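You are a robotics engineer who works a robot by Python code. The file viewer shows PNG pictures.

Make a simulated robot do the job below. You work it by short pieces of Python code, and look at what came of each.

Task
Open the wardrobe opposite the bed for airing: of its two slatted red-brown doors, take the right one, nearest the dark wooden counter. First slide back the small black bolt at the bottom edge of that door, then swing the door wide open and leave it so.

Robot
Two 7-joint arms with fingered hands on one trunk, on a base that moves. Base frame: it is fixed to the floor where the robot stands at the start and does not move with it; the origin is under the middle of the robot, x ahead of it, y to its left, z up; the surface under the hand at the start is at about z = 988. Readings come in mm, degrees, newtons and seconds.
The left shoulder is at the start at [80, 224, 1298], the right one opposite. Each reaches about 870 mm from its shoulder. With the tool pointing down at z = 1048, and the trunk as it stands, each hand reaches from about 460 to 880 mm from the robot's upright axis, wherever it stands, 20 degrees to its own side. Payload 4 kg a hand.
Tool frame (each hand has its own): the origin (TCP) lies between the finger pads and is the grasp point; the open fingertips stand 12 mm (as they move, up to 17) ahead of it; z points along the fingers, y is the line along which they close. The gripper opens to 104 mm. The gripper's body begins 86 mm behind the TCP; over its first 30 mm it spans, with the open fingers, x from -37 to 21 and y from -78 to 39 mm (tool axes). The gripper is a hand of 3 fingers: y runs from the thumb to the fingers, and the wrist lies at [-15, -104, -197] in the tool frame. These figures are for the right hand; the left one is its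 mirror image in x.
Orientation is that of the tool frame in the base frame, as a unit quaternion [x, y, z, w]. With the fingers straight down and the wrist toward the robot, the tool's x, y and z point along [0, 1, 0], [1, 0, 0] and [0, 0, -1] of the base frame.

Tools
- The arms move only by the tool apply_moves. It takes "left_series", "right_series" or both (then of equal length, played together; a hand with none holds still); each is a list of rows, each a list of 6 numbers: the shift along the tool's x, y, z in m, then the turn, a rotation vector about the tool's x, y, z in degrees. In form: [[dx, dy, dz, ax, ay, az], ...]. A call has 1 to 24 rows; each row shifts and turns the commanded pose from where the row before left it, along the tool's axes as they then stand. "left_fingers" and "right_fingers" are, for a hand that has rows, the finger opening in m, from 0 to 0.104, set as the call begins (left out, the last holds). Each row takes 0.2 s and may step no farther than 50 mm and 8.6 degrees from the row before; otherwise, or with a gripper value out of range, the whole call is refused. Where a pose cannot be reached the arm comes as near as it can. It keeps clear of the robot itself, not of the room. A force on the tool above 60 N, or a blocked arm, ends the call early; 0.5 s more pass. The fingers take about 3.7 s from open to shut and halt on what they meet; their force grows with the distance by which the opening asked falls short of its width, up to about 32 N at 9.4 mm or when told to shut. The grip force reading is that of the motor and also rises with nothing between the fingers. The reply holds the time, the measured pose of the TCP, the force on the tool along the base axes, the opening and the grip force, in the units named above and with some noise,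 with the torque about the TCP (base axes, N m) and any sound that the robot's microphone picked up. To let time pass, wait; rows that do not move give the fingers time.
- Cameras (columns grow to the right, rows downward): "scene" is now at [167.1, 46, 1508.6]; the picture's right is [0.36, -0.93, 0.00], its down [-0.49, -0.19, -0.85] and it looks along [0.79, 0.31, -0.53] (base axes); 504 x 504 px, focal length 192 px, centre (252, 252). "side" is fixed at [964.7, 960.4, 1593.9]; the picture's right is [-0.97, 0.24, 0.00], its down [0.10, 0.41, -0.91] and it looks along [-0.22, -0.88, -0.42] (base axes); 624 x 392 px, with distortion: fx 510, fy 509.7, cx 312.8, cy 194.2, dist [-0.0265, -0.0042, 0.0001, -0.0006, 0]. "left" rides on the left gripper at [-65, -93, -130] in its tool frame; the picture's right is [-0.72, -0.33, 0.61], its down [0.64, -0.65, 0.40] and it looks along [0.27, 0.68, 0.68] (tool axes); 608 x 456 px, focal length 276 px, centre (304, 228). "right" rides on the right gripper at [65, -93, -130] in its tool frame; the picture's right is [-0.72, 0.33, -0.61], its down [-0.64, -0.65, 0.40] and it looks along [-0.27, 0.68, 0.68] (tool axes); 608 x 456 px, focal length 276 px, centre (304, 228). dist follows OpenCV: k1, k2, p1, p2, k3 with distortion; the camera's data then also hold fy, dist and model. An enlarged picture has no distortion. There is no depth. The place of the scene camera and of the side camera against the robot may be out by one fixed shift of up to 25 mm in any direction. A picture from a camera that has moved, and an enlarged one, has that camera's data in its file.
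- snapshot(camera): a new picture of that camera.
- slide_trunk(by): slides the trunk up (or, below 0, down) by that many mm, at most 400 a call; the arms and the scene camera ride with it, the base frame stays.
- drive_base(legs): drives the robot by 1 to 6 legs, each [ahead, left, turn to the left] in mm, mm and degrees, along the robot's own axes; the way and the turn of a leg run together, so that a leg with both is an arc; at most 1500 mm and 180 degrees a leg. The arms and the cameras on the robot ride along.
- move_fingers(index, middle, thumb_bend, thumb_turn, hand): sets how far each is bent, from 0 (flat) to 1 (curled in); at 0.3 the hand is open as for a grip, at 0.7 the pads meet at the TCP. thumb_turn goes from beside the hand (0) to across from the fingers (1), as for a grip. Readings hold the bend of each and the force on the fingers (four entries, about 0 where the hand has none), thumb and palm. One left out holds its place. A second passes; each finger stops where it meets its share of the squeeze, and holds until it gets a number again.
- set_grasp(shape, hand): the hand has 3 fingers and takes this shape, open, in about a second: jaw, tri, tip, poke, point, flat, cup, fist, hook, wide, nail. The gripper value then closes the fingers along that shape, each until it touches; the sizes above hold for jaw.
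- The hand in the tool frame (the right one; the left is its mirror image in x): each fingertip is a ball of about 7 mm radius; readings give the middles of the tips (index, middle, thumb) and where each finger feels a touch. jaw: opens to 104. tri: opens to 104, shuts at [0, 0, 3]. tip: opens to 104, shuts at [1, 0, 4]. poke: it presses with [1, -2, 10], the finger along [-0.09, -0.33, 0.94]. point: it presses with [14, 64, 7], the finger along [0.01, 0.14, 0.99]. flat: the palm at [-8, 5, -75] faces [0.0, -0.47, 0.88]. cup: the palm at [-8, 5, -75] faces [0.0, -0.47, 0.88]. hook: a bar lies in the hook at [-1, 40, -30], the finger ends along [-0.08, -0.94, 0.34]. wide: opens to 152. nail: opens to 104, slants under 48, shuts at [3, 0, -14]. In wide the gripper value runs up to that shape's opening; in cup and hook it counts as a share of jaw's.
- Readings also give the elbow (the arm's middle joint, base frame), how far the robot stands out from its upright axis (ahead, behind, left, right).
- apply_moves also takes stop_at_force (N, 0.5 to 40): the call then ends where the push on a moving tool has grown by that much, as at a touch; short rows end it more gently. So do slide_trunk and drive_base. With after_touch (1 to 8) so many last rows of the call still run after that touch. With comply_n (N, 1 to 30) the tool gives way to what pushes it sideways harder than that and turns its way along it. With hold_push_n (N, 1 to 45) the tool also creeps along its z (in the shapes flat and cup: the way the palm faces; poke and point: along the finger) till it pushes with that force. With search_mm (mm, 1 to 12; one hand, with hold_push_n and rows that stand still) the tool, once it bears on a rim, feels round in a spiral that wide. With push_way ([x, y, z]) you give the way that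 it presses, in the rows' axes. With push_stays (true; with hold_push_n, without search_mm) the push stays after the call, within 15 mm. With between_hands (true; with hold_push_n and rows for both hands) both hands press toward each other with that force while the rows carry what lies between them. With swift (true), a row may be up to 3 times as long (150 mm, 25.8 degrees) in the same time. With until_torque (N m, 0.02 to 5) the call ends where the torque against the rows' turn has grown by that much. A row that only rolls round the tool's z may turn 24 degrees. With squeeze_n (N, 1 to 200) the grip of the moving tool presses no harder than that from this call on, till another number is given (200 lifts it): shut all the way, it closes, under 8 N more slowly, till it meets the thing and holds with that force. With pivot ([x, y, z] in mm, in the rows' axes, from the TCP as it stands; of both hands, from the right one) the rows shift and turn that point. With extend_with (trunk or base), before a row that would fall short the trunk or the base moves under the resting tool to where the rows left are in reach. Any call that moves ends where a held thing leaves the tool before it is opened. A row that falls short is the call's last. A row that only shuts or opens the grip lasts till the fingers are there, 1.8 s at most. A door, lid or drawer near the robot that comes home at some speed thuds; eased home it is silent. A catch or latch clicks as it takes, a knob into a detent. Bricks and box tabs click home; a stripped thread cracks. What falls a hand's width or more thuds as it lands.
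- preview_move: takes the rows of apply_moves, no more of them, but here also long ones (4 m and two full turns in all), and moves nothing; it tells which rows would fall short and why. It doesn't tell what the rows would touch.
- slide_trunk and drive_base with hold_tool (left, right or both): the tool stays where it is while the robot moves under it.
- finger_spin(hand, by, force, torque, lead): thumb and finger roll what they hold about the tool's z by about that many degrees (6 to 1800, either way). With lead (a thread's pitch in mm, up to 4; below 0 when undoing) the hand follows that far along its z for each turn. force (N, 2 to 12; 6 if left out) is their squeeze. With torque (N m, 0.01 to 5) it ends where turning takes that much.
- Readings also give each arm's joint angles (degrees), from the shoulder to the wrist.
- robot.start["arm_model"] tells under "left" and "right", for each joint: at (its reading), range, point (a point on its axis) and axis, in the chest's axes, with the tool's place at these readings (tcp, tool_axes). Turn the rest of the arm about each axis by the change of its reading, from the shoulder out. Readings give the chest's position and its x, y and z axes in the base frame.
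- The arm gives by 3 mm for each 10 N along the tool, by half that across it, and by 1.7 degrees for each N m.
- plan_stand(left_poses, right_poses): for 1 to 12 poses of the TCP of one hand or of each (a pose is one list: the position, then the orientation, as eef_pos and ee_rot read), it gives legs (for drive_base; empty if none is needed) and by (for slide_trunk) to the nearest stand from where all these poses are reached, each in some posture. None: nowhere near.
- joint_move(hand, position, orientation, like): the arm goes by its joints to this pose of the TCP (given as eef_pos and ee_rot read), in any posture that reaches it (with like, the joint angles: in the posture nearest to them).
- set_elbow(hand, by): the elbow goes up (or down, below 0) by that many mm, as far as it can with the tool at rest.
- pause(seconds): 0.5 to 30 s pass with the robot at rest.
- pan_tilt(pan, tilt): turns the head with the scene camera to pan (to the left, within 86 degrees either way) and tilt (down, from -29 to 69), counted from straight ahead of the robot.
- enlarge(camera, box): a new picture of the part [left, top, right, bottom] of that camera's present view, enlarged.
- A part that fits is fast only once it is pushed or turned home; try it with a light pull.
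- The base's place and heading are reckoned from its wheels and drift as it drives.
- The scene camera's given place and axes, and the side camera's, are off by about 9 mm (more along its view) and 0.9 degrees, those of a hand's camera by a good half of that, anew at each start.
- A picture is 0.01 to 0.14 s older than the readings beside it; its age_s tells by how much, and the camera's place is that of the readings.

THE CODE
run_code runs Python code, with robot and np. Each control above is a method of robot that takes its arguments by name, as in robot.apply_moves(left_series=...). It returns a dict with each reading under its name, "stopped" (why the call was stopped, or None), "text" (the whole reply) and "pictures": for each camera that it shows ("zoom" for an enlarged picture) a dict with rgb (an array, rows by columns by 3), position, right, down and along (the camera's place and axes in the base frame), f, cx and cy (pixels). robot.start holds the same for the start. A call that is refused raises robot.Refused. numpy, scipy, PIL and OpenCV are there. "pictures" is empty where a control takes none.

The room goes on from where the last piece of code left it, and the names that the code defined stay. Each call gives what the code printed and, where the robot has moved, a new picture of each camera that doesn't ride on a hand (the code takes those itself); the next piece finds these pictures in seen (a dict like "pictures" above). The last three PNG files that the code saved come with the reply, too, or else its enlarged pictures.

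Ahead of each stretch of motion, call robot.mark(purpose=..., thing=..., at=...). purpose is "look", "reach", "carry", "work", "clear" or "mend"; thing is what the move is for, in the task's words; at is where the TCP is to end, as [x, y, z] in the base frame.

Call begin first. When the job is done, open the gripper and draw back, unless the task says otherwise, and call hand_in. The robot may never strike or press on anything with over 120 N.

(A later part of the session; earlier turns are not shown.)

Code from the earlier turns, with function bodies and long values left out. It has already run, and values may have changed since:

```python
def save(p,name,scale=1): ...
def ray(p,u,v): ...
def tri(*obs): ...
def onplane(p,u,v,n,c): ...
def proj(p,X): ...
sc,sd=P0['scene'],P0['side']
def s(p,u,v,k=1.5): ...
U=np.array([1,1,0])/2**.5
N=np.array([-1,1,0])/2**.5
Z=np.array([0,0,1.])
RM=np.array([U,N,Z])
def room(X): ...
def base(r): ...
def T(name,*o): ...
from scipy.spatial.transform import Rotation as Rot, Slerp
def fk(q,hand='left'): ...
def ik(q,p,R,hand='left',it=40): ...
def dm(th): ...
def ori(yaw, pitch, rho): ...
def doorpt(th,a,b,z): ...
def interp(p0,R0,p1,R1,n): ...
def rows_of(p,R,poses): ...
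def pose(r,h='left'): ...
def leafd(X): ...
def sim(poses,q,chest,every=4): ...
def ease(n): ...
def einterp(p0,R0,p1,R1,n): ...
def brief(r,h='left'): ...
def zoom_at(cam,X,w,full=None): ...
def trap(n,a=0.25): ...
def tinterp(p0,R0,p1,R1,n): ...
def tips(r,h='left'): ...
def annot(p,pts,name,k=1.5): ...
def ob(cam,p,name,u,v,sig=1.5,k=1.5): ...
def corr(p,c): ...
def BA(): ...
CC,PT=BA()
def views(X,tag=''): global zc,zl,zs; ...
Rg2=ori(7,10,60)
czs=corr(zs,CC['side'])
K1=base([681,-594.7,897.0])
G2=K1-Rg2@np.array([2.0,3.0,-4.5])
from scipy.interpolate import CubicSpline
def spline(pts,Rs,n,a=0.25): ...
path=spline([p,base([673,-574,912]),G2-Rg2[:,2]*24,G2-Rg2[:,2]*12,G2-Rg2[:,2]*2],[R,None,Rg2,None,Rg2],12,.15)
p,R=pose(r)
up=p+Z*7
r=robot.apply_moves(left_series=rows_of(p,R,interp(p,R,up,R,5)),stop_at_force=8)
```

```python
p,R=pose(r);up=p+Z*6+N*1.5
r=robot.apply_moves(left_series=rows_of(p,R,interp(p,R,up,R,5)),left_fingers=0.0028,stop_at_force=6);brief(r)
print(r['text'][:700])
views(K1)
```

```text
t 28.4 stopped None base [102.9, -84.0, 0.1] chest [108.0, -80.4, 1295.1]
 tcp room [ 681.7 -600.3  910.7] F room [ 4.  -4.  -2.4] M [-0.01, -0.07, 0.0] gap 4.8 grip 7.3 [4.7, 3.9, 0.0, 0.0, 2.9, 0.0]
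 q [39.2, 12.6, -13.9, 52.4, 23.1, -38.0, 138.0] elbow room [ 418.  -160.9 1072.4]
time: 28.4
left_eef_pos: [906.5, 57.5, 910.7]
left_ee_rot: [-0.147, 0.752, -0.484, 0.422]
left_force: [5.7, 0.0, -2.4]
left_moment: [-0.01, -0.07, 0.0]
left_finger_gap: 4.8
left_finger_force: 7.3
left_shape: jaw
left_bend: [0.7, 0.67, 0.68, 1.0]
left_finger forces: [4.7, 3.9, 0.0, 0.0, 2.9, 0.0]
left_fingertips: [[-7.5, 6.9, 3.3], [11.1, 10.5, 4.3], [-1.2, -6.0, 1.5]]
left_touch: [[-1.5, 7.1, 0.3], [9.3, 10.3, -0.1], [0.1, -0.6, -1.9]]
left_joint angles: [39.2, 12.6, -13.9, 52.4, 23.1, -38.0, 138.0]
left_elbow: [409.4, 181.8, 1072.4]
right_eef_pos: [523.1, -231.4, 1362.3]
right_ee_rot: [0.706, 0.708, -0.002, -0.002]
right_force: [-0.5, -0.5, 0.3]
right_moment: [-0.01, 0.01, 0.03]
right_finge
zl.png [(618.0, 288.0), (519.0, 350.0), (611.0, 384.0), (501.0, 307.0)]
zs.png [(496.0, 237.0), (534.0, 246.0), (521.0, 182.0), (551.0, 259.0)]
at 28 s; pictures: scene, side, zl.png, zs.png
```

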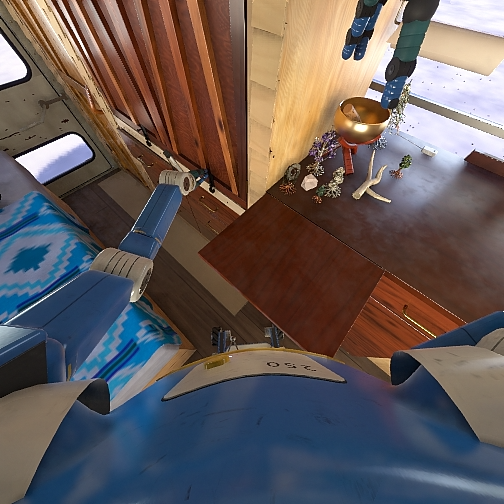

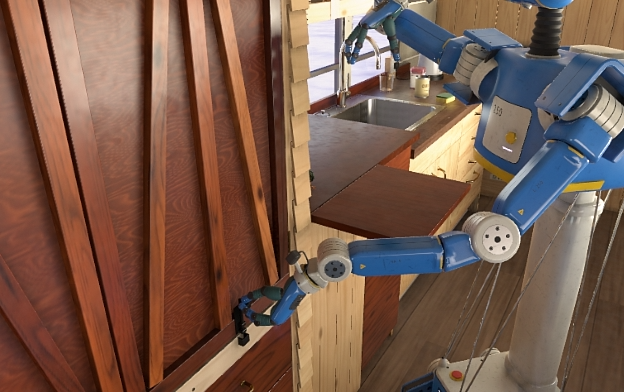

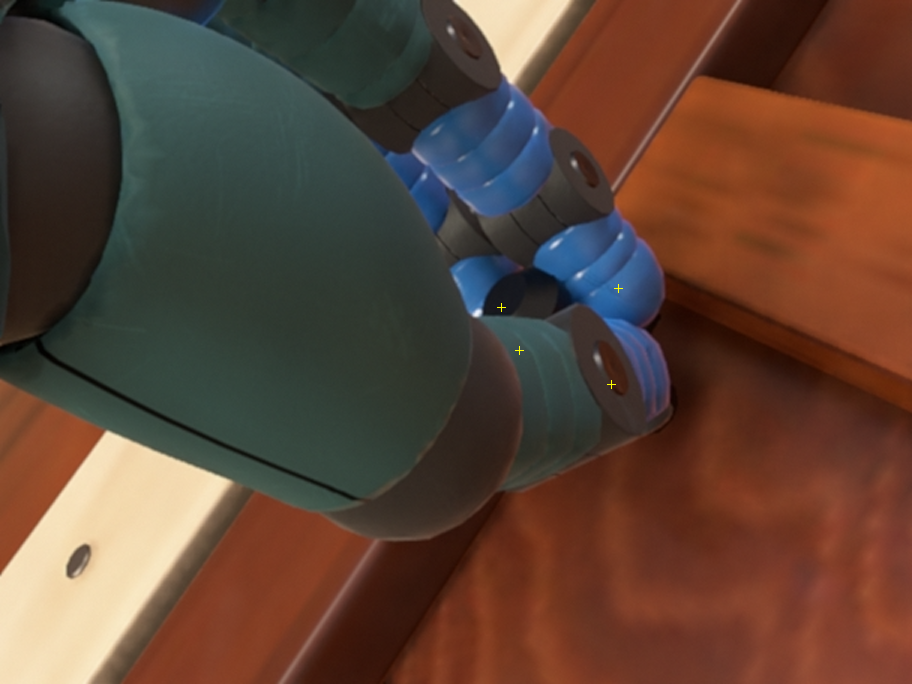

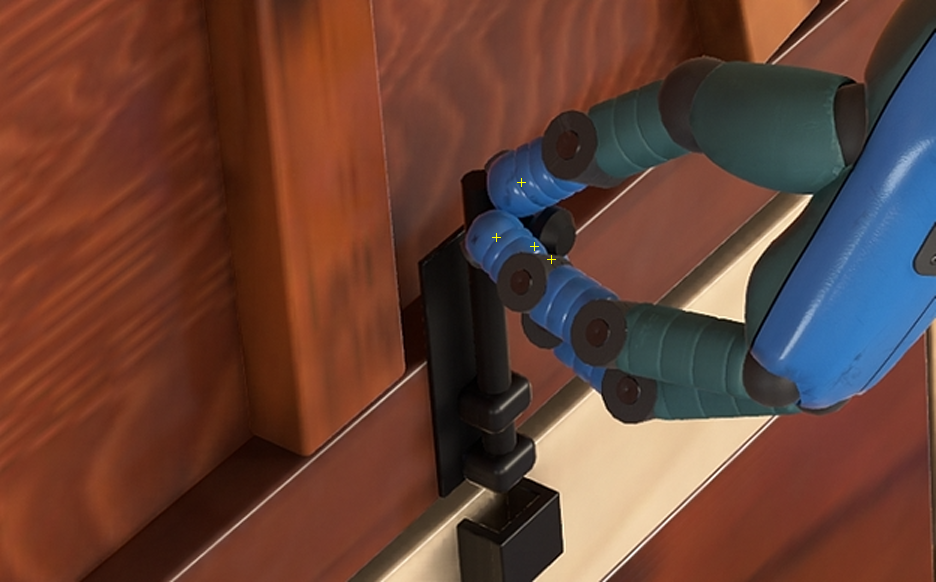

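```python
p,R=pose(r);up=p+Z*12+U*2.5
r=robot.apply_moves(left_series=rows_of(p,R,interp(p,R,up,R,10)),stop_at_force=3.5);brief(r)
print(r['text'][:700])
views(K1)
```

```text
t 30.4 stopped stopped in row 8 (left hand): the force on the tool changed by as much as was asked; the commanded pose now lies on the row's line, as far along as the tool got base [102.9, -84.0, 0.1] chest [107.8, -80.6, 1295.1]
 tcp room [ 681.9 -600.5  916.2] F room [ 1.4 -3.1 -1.6] M [0.0, -0.03, -0.03] gap 4.7 grip 1.8 [4.1, 4.3, 0.0, 0.1, 0.1, 0.0]
 q [39.1, 12.8, -13.6, 53.3, 23.0, -38.7, 137.9] elbow room [ 418.8 -159.6 1072.2]
time: 30.4
left_eef_pos: [906.8, 57.6, 916.2]
left_ee_rot: [-0.147, 0.752, -0.485, 0.422]
left_force: [3.2, -1.2, -1.6]
left_moment: [0.0, -0.03, -0.03]
left_finger_gap: 4.7
left_finger_force: 1.8
left_shape: jaw
left_bend: [0.7, 0.65, 0.68, 1.0]
left_finger forces: [4.1, 4.3, 0.0, 0.1, 0.1, 0.0]
left_fingertips: [[-5.6, 8.7, 4.6], [11.5, 12.4, 5.4], [0.5, -7.1, 1.8]]
left_touch: [[-0.9, 8.4, 0.5], [9.0, 11.5, 0.3], -]
left_joint angles: [39.1, 12.8, -13.6, 53.3, 23.0, -38.7, 137.9]
left_elbow: [409.0, 183.3, 1072.2]
right_eef_pos: [522.9, -231.7, 1362.3]
right_ee_rot: [0.706, 0.708, -0.002, -0.002]
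right_force: [-0.1, 0.0, -0.3]
right_moment: [0.01, -0.02, 0.0]
right_finger_gap: 103.7
right
zl.png [(625.0, 302.0), (534.0, 356.0), (623.0, 411.0), (497.0, 310.0)]
zs.png [(493.0, 225.0), (528.0, 235.0), (521.0, 159.0), (551.0, 259.0)]
at 30 s; pictures: scene, side, zl.png, zs.png
```

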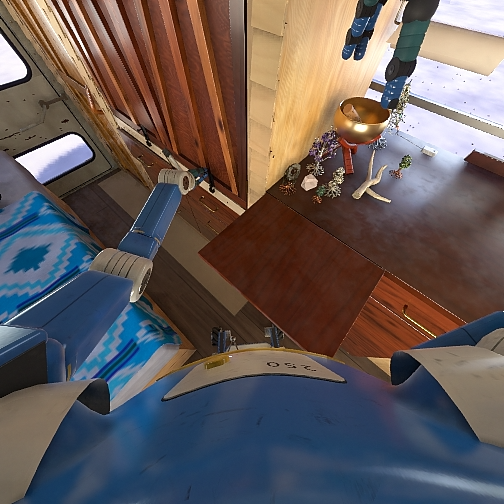

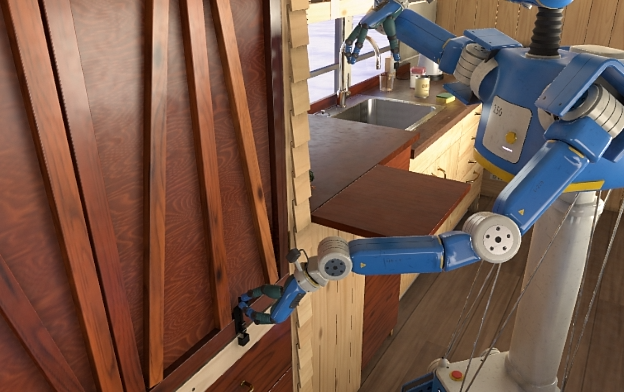

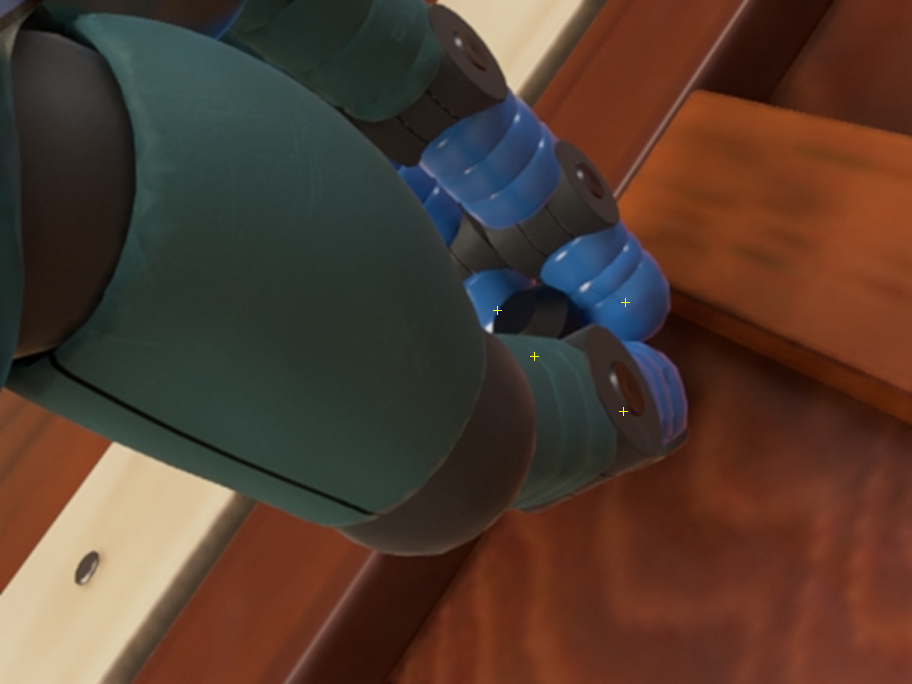

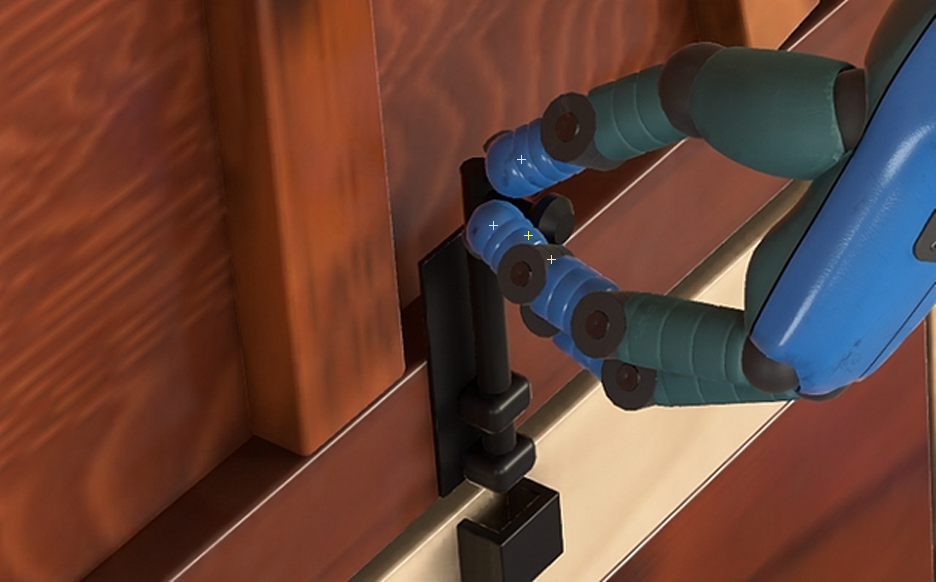

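```python
zh=zoom_at('scene',base([480,-624,900]),84);czh=corr(zh,CC['scene'])
annot(czh,[base([480,-626,820]),base([480,-626,870]),base([478,-622,960])],'zh.png')
H=np.array([478.,-622,0])
p,R=pose(r);Kc=base([681,-593.7,909.3]);off=R.T@(Kc-p);print(off)
def knobpose(th,k=0.55):
    Rn=Rot.from_rotvec(Z*np.radians(th*k)).as_matrix()@Rk
    return doorpt(th,203,28.3,909.3)-Rn@off-Z*min(1.5,th),Rn
Rk=R.copy()
sim([knobpose(t) for t in np.arange(0,49,4)],r['left_joint angles'],np.array(r['chest position']),1)
print(robot.preview_move(left_series=rows_of(p,R,[knobpose(t) for t in np.arange(2,47,2)]))['text'])
c2=corr(robot.snapshot(camera='scene')['pictures']['scene'],CC['scene'])
T('leaf corner',(c2,198,253),(corr(sd,CC['side']),419,245))
```

```text
zh.png [(411.0, 501.0), (409.0, 427.0), (401.0, 277.0)]
[ 4.06606548  6.8706462  -5.53578964]
0 e0 [ 39.  13. -14.  52.  24. -38. 138.] elb [ 418. -165. 1074.] wr [ 595. -430. 1032.] leaf fa 126 cam 300
1 e0 [ 36.  13. -13.  57.  19. -40. 142.] elb [ 411. -152. 1062.] wr [ 586. -420. 1031.] leaf fa 122 cam 293
2 e0 [ 33.  13. -12.  63.  15. -42. 145.] elb [ 403. -139. 1050.] wr [ 577. -409. 1031.] leaf fa 116 cam 286
3 e0 [ 30.  12. -12.  67.  12. -45. 149.] elb [ 394. -128. 1040.] wr [ 566. -400. 1031.] leaf fa 111 cam 278
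4 e0 [ 27.  12. -11.  72.   8. -47. 152.] elb [ 384. -118. 1030.] wr [ 555. -390. 1031.] leaf fa 107 cam 269
5 e0 [ 24.  11. -11.  76.   5. -48. 154.] elb [ 374. -109. 1022.] wr [ 543. -382. 1031.] leaf fa 100 cam 259
6 e0 [ 22.  10. -10.  79.   1. -50. 157.] elb [ 362. -101. 1014.] wr [ 531. -374. 1031.] leaf fa 93 cam 249
7 e0 [ 19.   9. -10.  83.  -2. -52. 159.] elb [ 350.  -94. 1007.] wr [ 518. -367. 1031.] leaf fa 86 cam 237
8 e0 [ 17.   8. -10.  86.  -5. -54. 161.] elb [ 336.  -88. 1001.] wr [ 504. -360. 1031.] leaf fa 80 cam 225
9 e0 [ 14.   7. -10.  89.  -9. -55. 163.] elb [323. -82. 995.] wr [ 489. -355. 1031.] leaf fa 69 cam 212
10 e0 [ 12.   5. -10.  92. -12. -57. 165.] elb [308. -78. 990.] wr [ 474. -350. 1031.] leaf fa 59 cam 199
11 e0 [ 10.   4. -11.  95. -15. -58. 167.] elb [294. -74. 986.] wr [ 459. -347. 1031.] leaf fa 50 cam 185
12 e0 [  8.   2. -11.  97. -19. -60. 169.] elb [279. -72. 983.] wr [ 443. -344. 1031.] leaf fa 45 cam 171
every row is in reach
left fingertips at the last pose, as now bent (base frame): [[756.0, 109.0, 911.0], [752.0, 97.0, 899.0], [753.0, 97.0, 921.0]]
leaf corner [500.7  45.3 984.9] room [ 386.1 -322.   984.9] [0.4, 0.4]
at 30 s; pictures: scene, side, zh.png
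```

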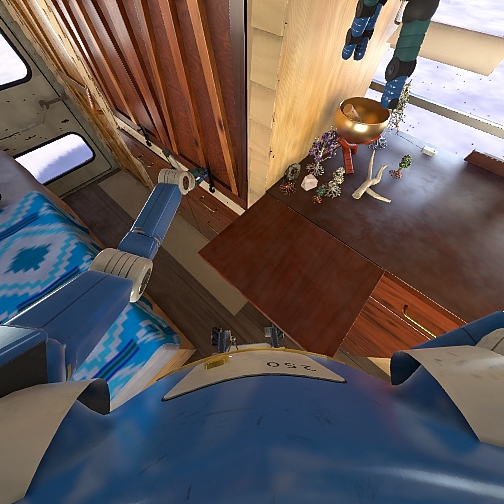

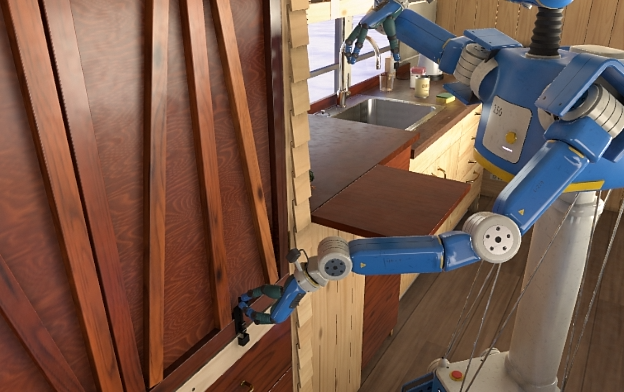

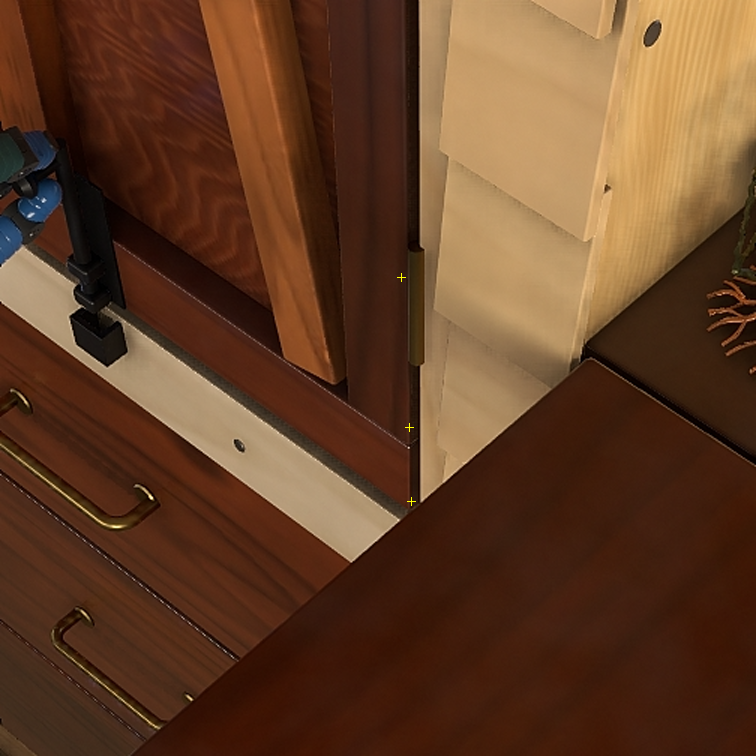

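```python
H=np.array([474.,-627,0])
def knobpose(th,k=0.35):
    Rn=Rot.from_rotvec(Z*np.radians(th*k)).as_matrix()@Rk
    return doorpt(th,207,33.3,909.3)-Rn@off-Z*min(1.5,th),Rn
robot.mark(purpose='work',thing='right wardrobe door: pull it open by the bolt knob',at=[float(x) for x in knobpose(40)[0]])
ths=24*trap(18,.25)
r=robot.apply_moves(left_series=rows_of(*knobpose(0),[knobpose(t) for t in ths]));brief(r)
print(r['text'][:600]);print(room(knobpose(24)[0]))
views(doorpt(24,207,33.3,909.3))
```

```text
t 34.5 stopped None base [102.9, -84.0, 0.1] chest [105.7, -80.2, 1296.1]
 tcp room [ 653.  -515.8  914.1] F room [ 1.4  0.8 -0.9] M [0.05, -0.07, -0.02] gap 1.4 grip 0.5 [2.5, 1.6, 0.1, 0.1, 0.2, 0.0]
 q [21.2, 12.8, -10.9, 80.5, 8.2, -49.2, 150.7] elbow room [ 369.7  -81.5 1016.6]
time: 34.5
left_eef_pos: [826.5, 97.0, 914.1]
left_ee_rot: [-0.201, 0.739, -0.453, 0.457]
left_force: [0.4, 1.6, -0.9]
left_moment: [0.05, -0.07, -0.02]
left_finger_gap: 1.4
left_finger_force: 0.5
left_shape: jaw
left_bend: [0.7, 0.67, 0.69, 1.0]
left_finger forces: [2.5, 1.6, 0.1, 0.1, 0.2, 0.0]
left_fingertips: [[-5.7, 7.6, 3.1], [11.1, 10.0, 4.7], [0.6, -8.1, 2.3]]
left_touch: [[-2.2, 7.3, -0.9], [8.7, 9.0, -0.2], -]
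left_joint angles: [21.2, 12.8, -10.9, 80.5, 8.2, -49.2, 150.7]
left_elbow: [319.1, 203.8, 1016.6]
right_eef_pos: [523.7, -230.6, 1363.0]
right_ee_rot: [0.706, 0.708, -0.002, -
[ 651.5 -519.   914.7]
zl.png [(571.0, 251.0), (487.0, 312.0), (575.0, 365.0), (498.0, 304.0)]
zs.png [(504.0, 277.0), (524.0, 279.0), (516.0, 207.0), (545.0, 255.0)]
at 35 s; pictures: scene, side, zl.png, zs.png
```

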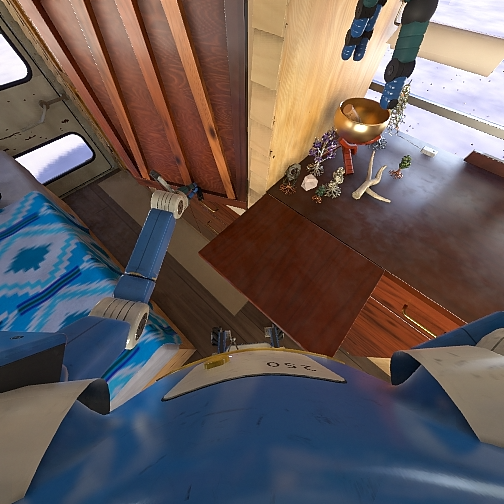

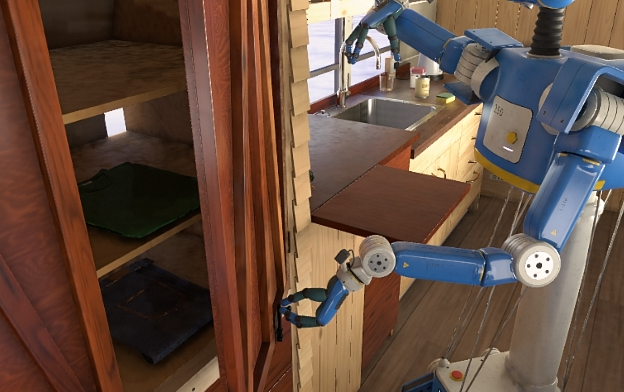

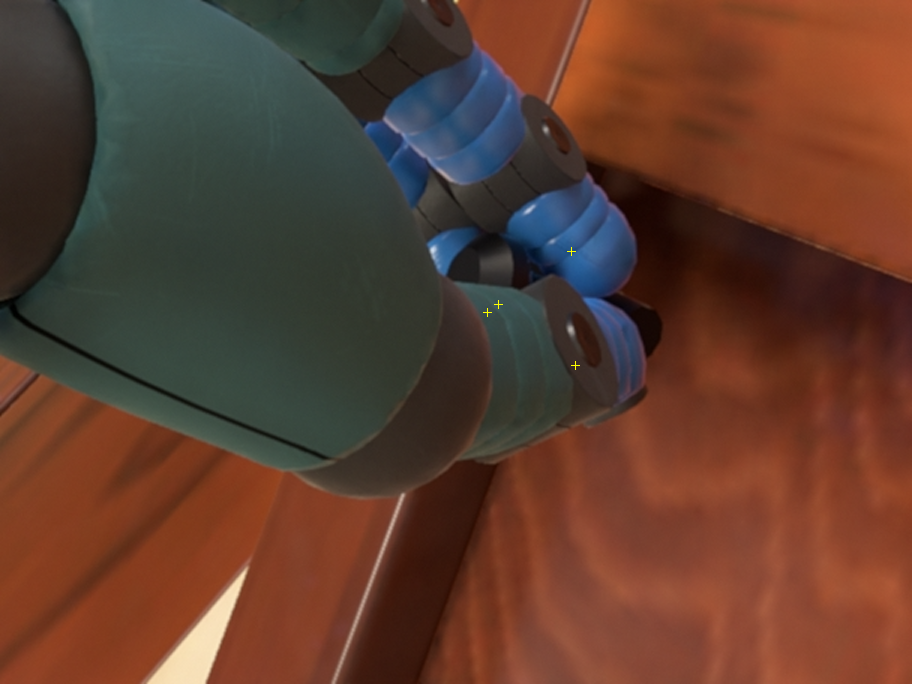

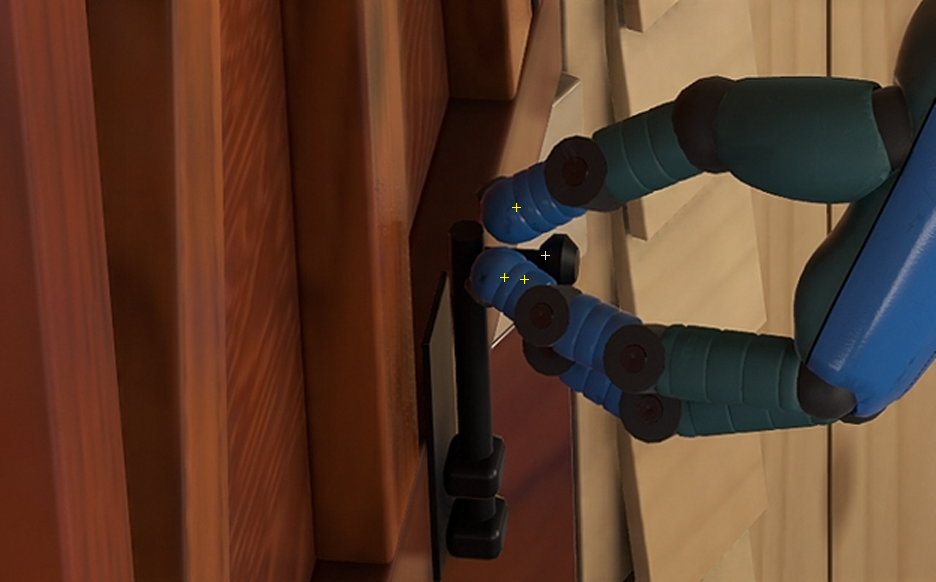

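```python
def leafd(X):
    x=RM@X;lo=np.array([-20,-640,962]);hi=np.array([388,-320,990]);return np.linalg.norm(np.maximum(0,np.maximum(lo-x,x-hi)))
c=np.array(r['chest position'])
q=sim([knobpose(t) for t in np.arange(28,57,4)],r['left_joint angles'],c,1)
sc3=seen['scene'];sd3=seen['side'];R3=robot.snapshot(camera='right')['pictures']['right'];L3=robot.snapshot(camera='left')['pictures']['left']
E=[doorpt(25,a,b,z) for a in (480,) for b in (0,-35) for z in (820,870,1100)]
ze=zoom_at('scene',E[0],100)
annot(corr(ze,CC['scene']),E,'ze.png');annot(corr(sd3,CC['side']),E,'sd3.png',2);annot(corr(L3,CC['left']),E,'L3.png')
```

```text
0 e0 [ 19.  12. -11.  83.   6. -50. 152.] elb [ 360.  -81. 1011.] wr [ 528. -354. 1031.] leaf fa 108 cam 240
1 e0 [ 16.  11. -11.  87.   4. -52. 154.] elb [ 348.  -72. 1004.] wr [ 516. -345. 1031.] leaf fa 101 cam 229
2 e0 [ 14.  11. -11.  90.   1. -53. 155.] elb [336. -64. 998.] wr [ 502. -338. 1031.] leaf fa 95 cam 217
3 e0 [ 11.  10. -11.  93.  -1. -54. 157.] elb [323. -57. 993.] wr [ 488. -330. 1031.] leaf fa 89 cam 204
4 e0 [  9.   8. -11.  96.  -4. -55. 158.] elb [309. -51. 989.] wr [ 473. -324. 1031.] leaf fa 79 cam 191
5 e0 [  7.   7. -12.  99.  -7. -57. 160.] elb [295. -46. 985.] wr [ 458. -319. 1031.] leaf fa 70 cam 178
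6 e0 [  4.   6. -12. 101. -10. -57. 161.] elb [280. -42. 982.] wr [ 442. -315. 1031.] leaf fa 64 cam 164
7 e0 [  2.   4. -13. 104. -13. -58. 163.] elb [266. -38. 979.] wr [ 426. -312. 1031.] leaf fa 56 cam 149
ze.png [(383.0, 372.0), (340.0, 305.0), (60.0, -131.0), (413.0, 331.0), (372.0, 263.0), (109.0, -175.0)]
sd3.png [(498.0, 894.0), (494.0, 853.0), (475.0, 635.0), (458.0, 890.0), (454.0, 849.0), (429.0, 632.0)]
L3.png [(562.0, -16.0), (629.0, -66.0), (2906.0, -1782.0), (594.0, 22.0), (661.0, -18.0), (2266.0, -973.0)]
at 35 s; pictures: ze.png, sd3.png, L3.png
```

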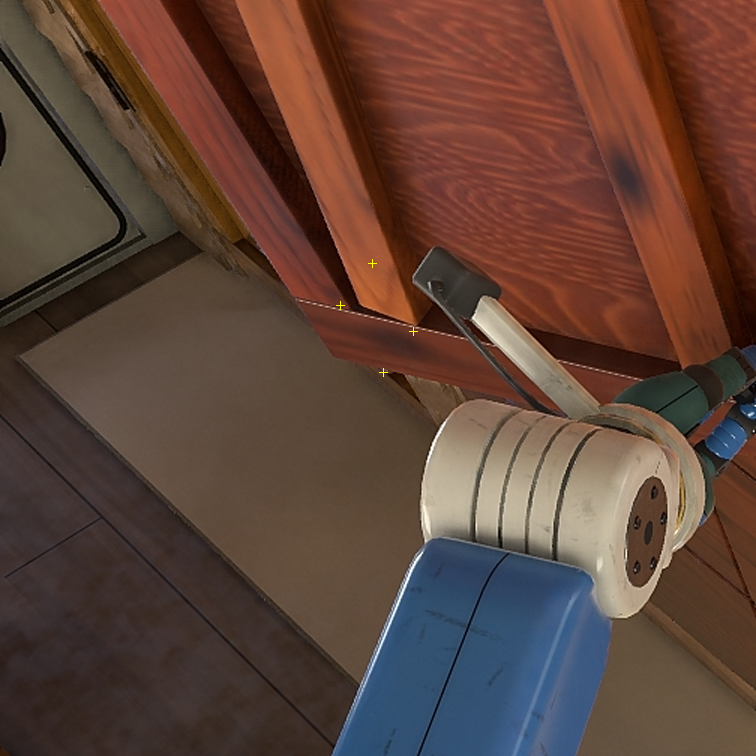

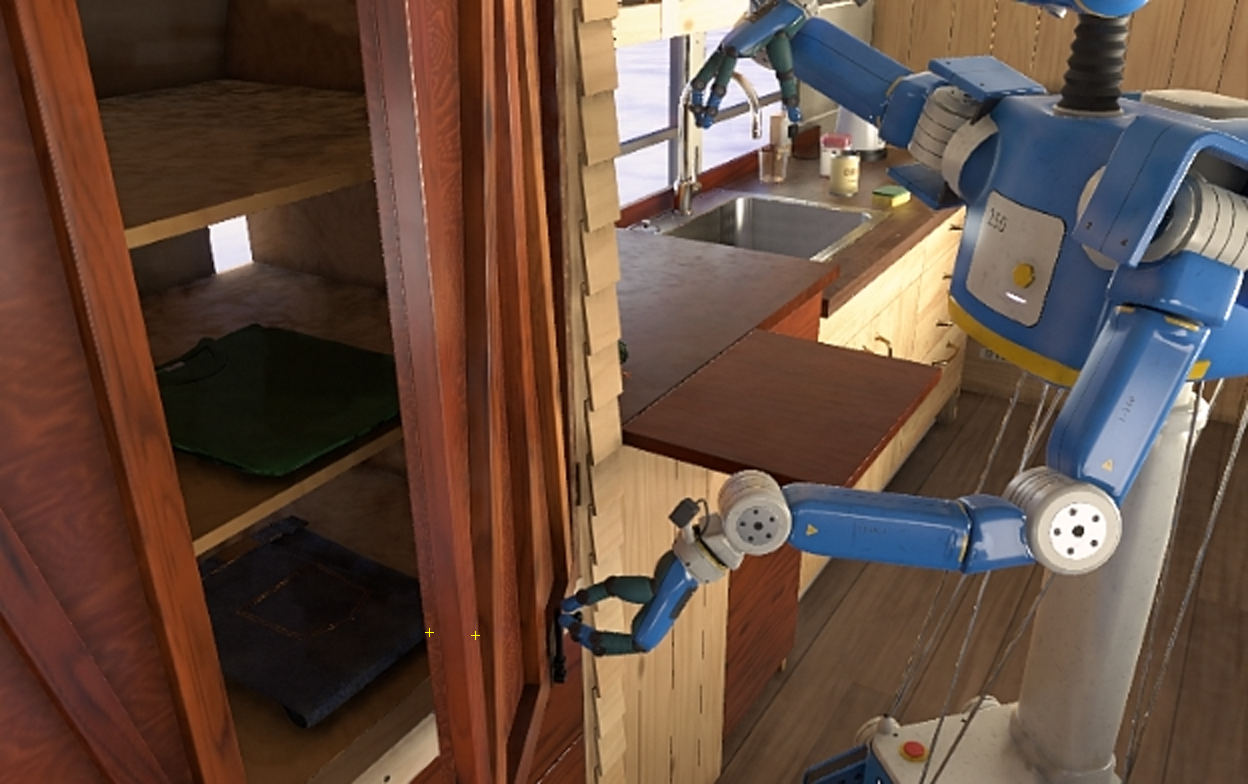

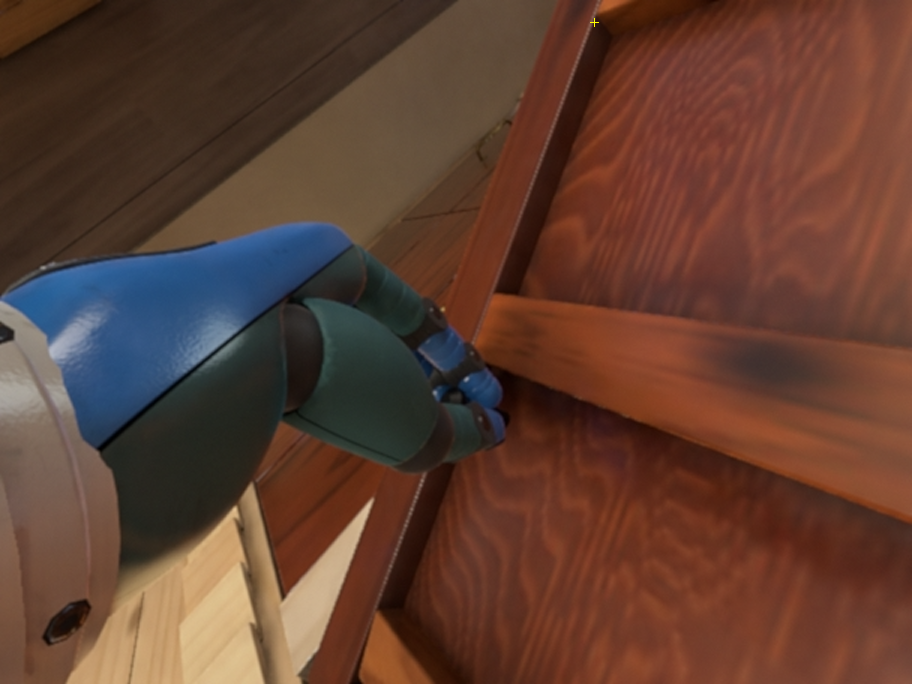

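```python
cze=corr(ze,CC['scene']);csd=corr(sd3,CC['side'])
def vplane(p,u1,v1,u2,v2):
    o,d1=ray(p,u1,v1);_,d2=ray(p,u2,v2);n=np.cross(d1,d2);n/=np.linalg.norm(n);return n,n@o
n_,c_=vplane(csd,407/2,2/2,480/2,780/2);print(room(n_*100))
X=onplane(cze,334/1.5,356/1.5,n_,c_);X2=onplane(cze,334/1.5,356/1.5,Z,820)
for x in (X,X2):
    v=room(x)-H;print(room(x),np.hypot(*v[:2]),np.degrees(np.arctan2(v[1],v[0])))
d,m=dm(24.5);Xb=onplane(csd,400/2,400/2,base(d),base(d)@X);print('thick',(room(Xb)-room(X))@m)
W=525
p24,R24=knobpose(24)
piv=R24.T@(doorpt(24,207,28,909.3)-p24)
def knob2(th):
    f=(th-24)/26;d,m=dm(15.4)
    Rn=Rot.from_rotvec(Z*np.radians(8*f)).as_matrix()@Rot.from_rotvec(base(d)*np.radians(8*f)).as_matrix()@R24
    return doorpt(th,207+1.5*f,28,909.3)-Rn@piv,Rn
print(room(100*knob2(50)[1][:,2]))
q=sim([knob2(t) for t in np.arange(26,51,4)],r['left_joint angles'],c,1)
pk,Rk2=knob2(50)
Re=ori(-20,5,0);ze_=1080
tr=spline([pk,pk-Rk2[:,2]*35+base(dm(50)[1])*10,doorpt(50,380,95,990),doorpt(50,W+20,70,1060),doorpt(50,W+45,5,ze_)],[Rk2,Rk2,None,None,Re],20)
q=sim(tr,q,c,2)
q=sim([(doorpt(50,W-30,-17,ze_),Re)],q,c,1)
sw=[(doorpt(t,W-30,-17,ze_),ori(-20,5,0)) for t in np.arange(54,95,4)]
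q=sim(sw,q,c,1)
allp=[knob2(37),knob2(50)]+tr[1::2]+[(doorpt(50,W-30,-17,ze_),Re)]+sw[::2]+[(doorpt(92,W+70,-30,ze_),Re)]
print(robot.preview_move(left_series=rows_of(p24,R24,allp))['text'])
```

```text
[ 67.3 -73.9  -0.1]
[ 933.6 -410.9  826.7] 507.86944188442766 25.182509423064513
[ 942.1 -412.8  820. ] 514.7807785844378 24.588573328035544
thick -29.264227365722157
[ 37.9 -87.2 -30.9]
0 e0 [ 21.  12. -11.  81.   7. -50. 151.] elb [ 366.  -86. 1015.] wr [ 535. -359. 1033.] leaf fa 113 cam 247
1 e0 [ 19.  12. -11.  85.   5. -53. 153.] elb [ 358.  -79. 1010.] wr [ 525. -352. 1036.] leaf fa 107 cam 238
2 e0 [ 17.  12. -11.  88.   3. -56. 154.] elb [ 350.  -72. 1005.] wr [ 513. -346. 1040.] leaf fa 102 cam 229
3 e0 [ 15.  11. -11.  91.   1. -59. 155.] elb [ 341.  -66. 1000.] wr [ 501. -341. 1044.] leaf fa 98 cam 219
4 e0 [ 13.  11. -12.  95.  -1. -62. 156.] elb [332. -60. 996.] wr [ 489. -336. 1047.] leaf fa 94 cam 209
5 e0 [ 11.  10. -12.  97.  -3. -65. 157.] elb [322. -56. 993.] wr [ 476. -332. 1051.] leaf fa 89 cam 198
6 e0 [ 10.   9. -13. 100.  -5. -68. 159.] elb [313. -52. 990.] wr [ 462. -329. 1054.] leaf fa 82 cam 187
1 e0 [  8.   9. -13. 103.  -5. -69. 158.] elb [307. -42. 987.] wr [ 455. -319. 1057.] leaf fa 84 cam 182
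3 e0 [  2.  11. -13. 111.  -4. -70. 157.] elb [293. -11. 984.] wr [ 439. -285. 1064.] leaf fa 97 cam 171
5 e0 [ -6.  21. -11. 118.   2. -60. 151.] elb [297.  58. 995.] wr [ 446. -218. 1062.] leaf fa 137 cam 184
7 e0 [-11.  34.  -6. 118.  14. -45. 143.] elb [ 325.  125. 1030.] wr [ 489. -149. 1062.] leaf fa 211 cam 237
9 e0 [-15.  50.  -3. 113.  29. -25. 135.] elb [ 364.  185. 1094.] wr [ 545.  -78. 1066.] leaf fa 298 cam 307
11 e0 [-18.  71.  -8. 103.  43.   2. 130.] elb [ 411.  218. 1191.] wr [ 602.  -10. 1070.] leaf fa 385 cam 377
13 e0 [ -9.  84. -24.  89.  40.  26. 138.] elb [ 450.  202. 1249.] wr [ 665.   38. 1075.] leaf fa 460 cam 440
15 e0 [  9.  81. -37.  69.  26.  41. 147.] elb [ 480.  163. 1235.] wr [ 737.   49. 1079.] leaf fa 505 cam 486
17 e0 [ 23.  74. -44.  51.  16.  53. 151.] elb [ 505.  114. 1214.] wr [ 788.   39. 1081.] leaf fa 494 cam 511
19 e0 [ 29.  70. -46.  42.  13.  58. 152.] elb [ 514.   89. 1206.] wr [ 806.   34. 1082.] leaf fa 478 cam 519
0 e0 [ 26.  71. -44.  59.  15.  43. 148.] elb [ 511.   98. 1207.] wr [ 774.  -37. 1082.] leaf fa 460 cam 458
0 e0 [ 18.  76. -39.  68.  19.  41. 143.] elb [ 496.  132. 1217.] wr [ 748.  -15. 1082.] leaf fa 469 cam 448
1 e0 [  9.  79. -34.  76.  24.  40. 139.] elb [ 480.  161. 1228.] wr [ 720.    5. 1082.] leaf fa 471 cam 438
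2 e0 [ -1.  82. -28.  84.  29.  39. 133.] elb [ 463.  186. 1241.] wr [ 691.   24. 1082.] leaf fa 467 cam 429
3 e0 [-11.  85. -22.  90.  35.  39. 127.] elb [ 447.  206. 1256.] wr [ 660.   40. 1082.] leaf fa 461 cam 420
4 e0 [-22.  87. -15.  97.  40.  39. 121.] elb [ 431.  223. 1271.] wr [ 629.   54. 1082.] leaf fa 454 cam 411
5 e0 [-33.  88.  -8. 103.  44.  40. 115.] elb [ 415.  237. 1285.] wr [ 596.   66. 1082.] leaf fa 448 cam 403
6 e0 [-43.  88.  -2. 108.  47.  41. 109.] elb [ 399.  250. 1297.] wr [ 563.   75. 1082.] leaf fa 442 cam 396
7 e0 [-52.  86.   4. 114.  48.  41. 104.] elb [ 381.  261. 1304.] wr [ 529.   82. 1082.] leaf fa 436 cam 390
8 e0 [-59.  83.   8. 119.  48.  40. 100.] elb [ 362.  273. 1308.] wr [ 495.   87. 1082.] leaf fa 431 cam 384
9 e0 [-64.  80.   9. 124.  47.  39.  96.] elb [ 341.  283. 1310.] wr [ 460.   90. 1082.] leaf fa 426 cam 379
10 e6 [-66.  75.  10. 129.  43.  36.  95.] elb [ 311.  294. 1298.] wr [ 429.   86. 1083.] leaf fa 419 cam 376
every row is in reach
left fingertips at the last pose, as now bent (base frame): [[371.0, 322.0, 1085.0], [373.0, 324.0, 1068.0], [356.0, 317.0, 1079.0]]
at 35 s; pictures: scene, side
```

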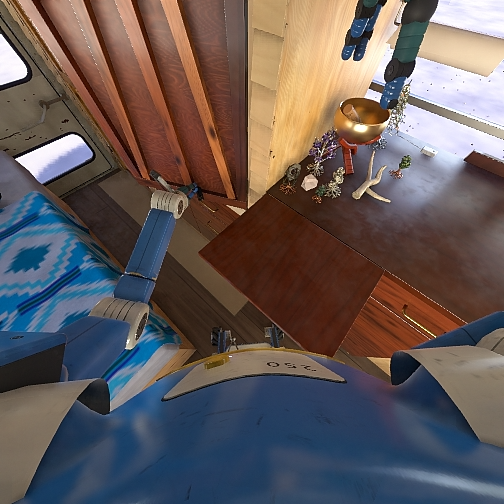

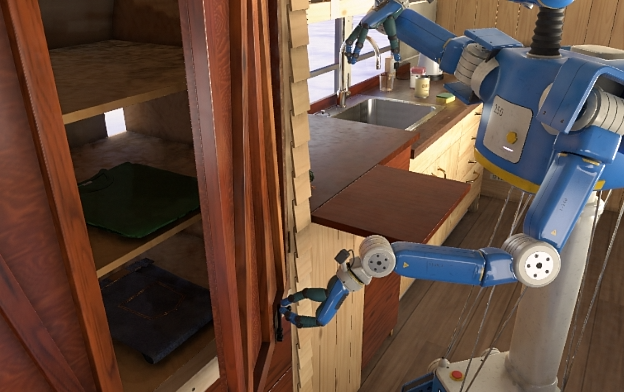

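```python
W=512
robot.mark(purpose='work',thing='right wardrobe door: pull it open by the bolt knob',at=[float(x) for x in knob2(50)[0]])
ths=24+26*trap(16,.3)
r=robot.apply_moves(left_series=rows_of(p24,R24,[knob2(t) for t in ths]));brief(r)
print(r['text'][:600]);print(room(knob2(50)[0]))
views(doorpt(50,207,33.3,909.3))
E=[doorpt(50,W,b,z) for b in (0,-30) for z in (820,866,1100)]
ze=zoom_at('scene',E[0],100);annot(corr(ze,CC['scene']),E,'ze.png')
```

```text
t 38.2 stopped None base [102.9, -84.0, 0.1] chest [105.7, -79.9, 1295.7]
 tcp room [ 590.2 -448.2  913.2] F room [ 2.6  0.6 -4.9] M [0.05, -0.13, 0.08] gap 0.5 grip 0.0 [6.9, 6.5, 0.0, 0.1, 2.4, 0.0]
 q [9.0, 8.7, -12.5, 101.3, -5.1, -68.3, 157.9] elbow room [309.4 -45.9 987.5]
time: 38.2
left_eef_pos: [734.2, 100.4, 913.2]
left_ee_rot: [-0.268, 0.763, -0.384, 0.447]
left_force: [1.4, 2.3, -4.9]
left_moment: [0.05, -0.13, 0.08]
left_finger_gap: 0.5
left_finger_force: 0.0
left_shape: jaw
left_bend: [0.68, 0.68, 0.7, 1.0]
left_finger forces: [6.9, 6.5, 0.0, 0.1, 2.4, 0.0]
left_fingertips: [[-5.4, 8.9, 3.5], [10.6, 9.4, 3.9], [1.4, -9.6, 4.1]]
left_touch: [[-2.1, 9.9, 9.9], [10.8, 9.1, -1.2], [-3.2, -5.7, 6.7]]
left_joint angles: [9.0, 8.7, -12.5, 101.3, -5.1, -68.3, 157.9]
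left_elbow: [251.2, 186.3, 987.5]
right_eef_pos: [523.9, -230.2, 1363.0]
right_ee_rot: [0.706, 0.
[ 586.9 -451.7  914.4]
zl.png [(585.0, 215.0), (505.0, 280.0), (600.0, 348.0), (503.0, 306.0)]
zs.png [(515.0, 299.0), (529.0, 292.0), (503.0, 219.0), (547.0, 252.0)]
ze.png [(389.0, 372.0), (334.0, 319.0), (-83.0, -84.0), (397.0, 326.0), (343.0, 271.0), (-59.0, -139.0)]
at 38 s; pictures: scene, side, zl.png, zs.png, ze.png
```

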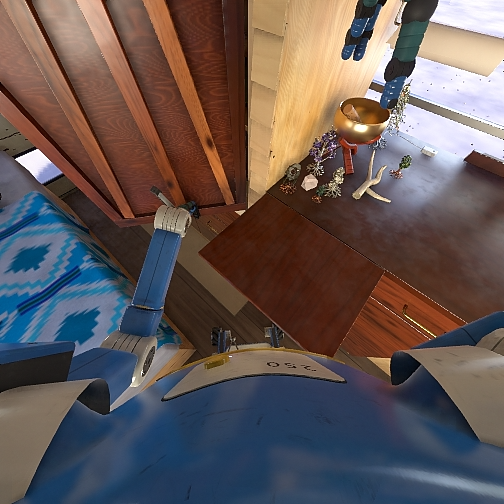

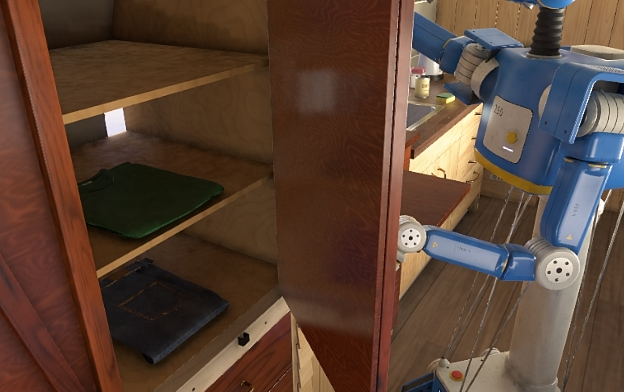

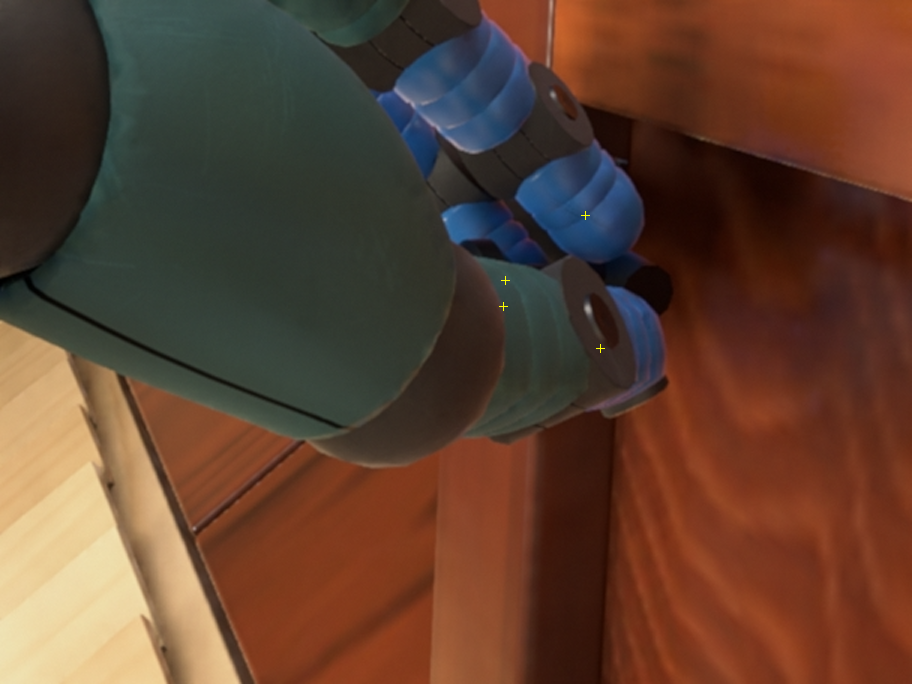

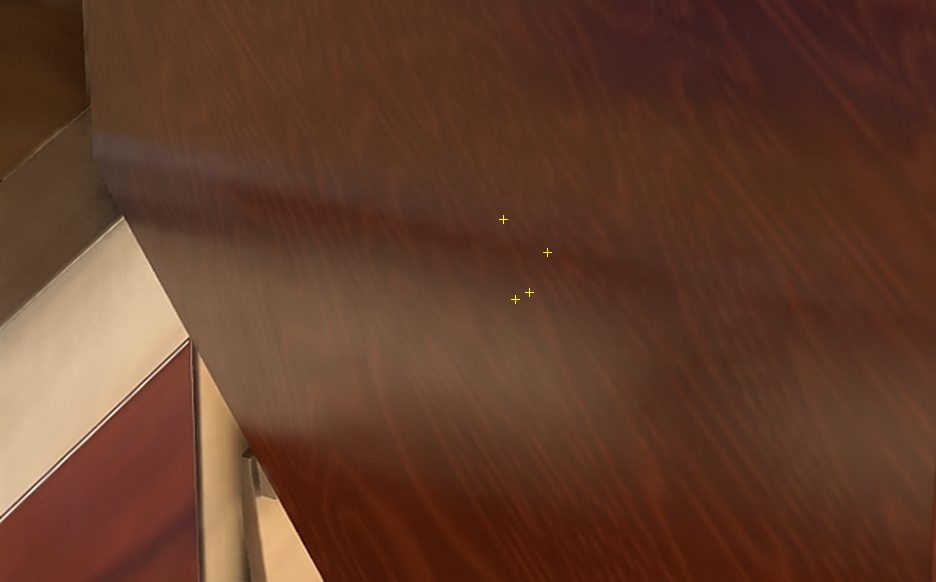

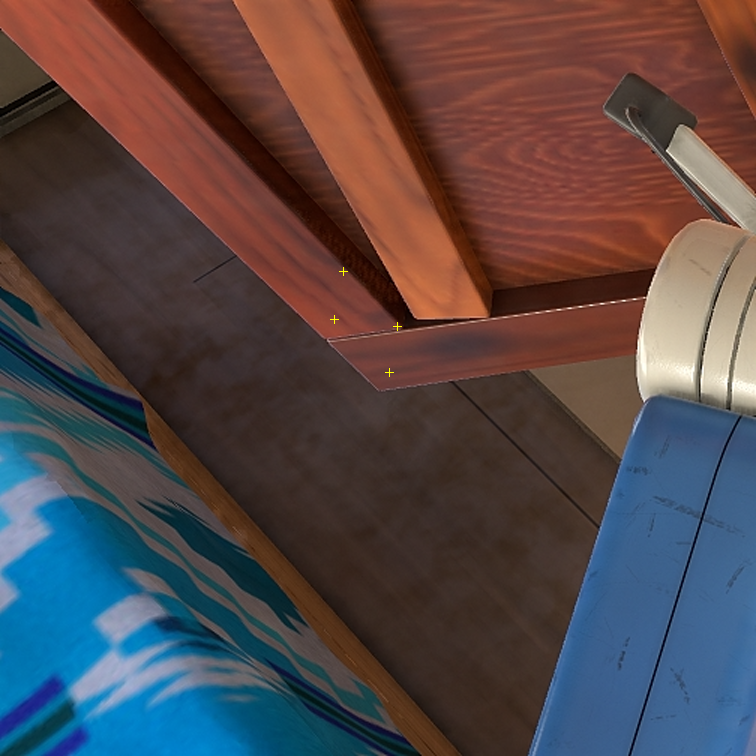

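```python
p,R=pose(r)
back=p-R[:,2]*40+base(dm(51)[1])*4
robot.mark(purpose='clear',thing='knob of the small black bolt',at=[float(x) for x in back])
rows=[[0]*6]*4+rows_of(p,R,tinterp(p,R,back,R,5))
r=robot.apply_moves(left_series=rows,left_fingers=0.06);brief(r)
def door_angle(th0,show=True):
    global ze,zsd
    E=[doorpt(th0,W,b,z) for b in (0,-30) for z in (820,866,1100)]
    ze=zoom_at('scene',E[0],100);annot(corr(ze,CC['scene']),E,'ze.png')
    zsd=zoom_at('side',E[2],200);annot(corr(zsd,CC['side']),E+tips(r),'zsd.png')
door_angle(51.3)
zl=zoom_at('left',doorpt(51.3,207,20,880),260);save(zl,'zl.png',1.5)
```

```text
t 41.4 stopped None base [102.9, -84.0, 0.1] chest [103.8, -81.6, 1295.9]
 tcp room [ 569.3 -411.6  927.3] F room [-0.1 -0.5  0.9] M [0.01, 0.0, 0.0] gap 59.2 grip 0.1 [0.1, 0.1, 0.1, 0.0, 0.1, 0.0]
 q [3.1, 9.8, -12.0, 110.4, -3.9, -71.5, 155.8] elbow room [290.1 -17.6 981.2]
ze.png [(386.0, 375.0), (331.0, 322.0), (-91.0, -76.0), (393.0, 329.0), (339.0, 275.0), (-69.0, -132.0)]
zsd.png [(473.0, 859.0), (479.0, 772.0), (516.0, 260.0), (401.0, 884.0), (405.0, 797.0), (432.0, 281.0), (324.0, 242.0), (333.0, 236.0), (298.0, 81.0)]
at 41 s; pictures: scene, side, ze.png, zsd.png, zl.png
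```

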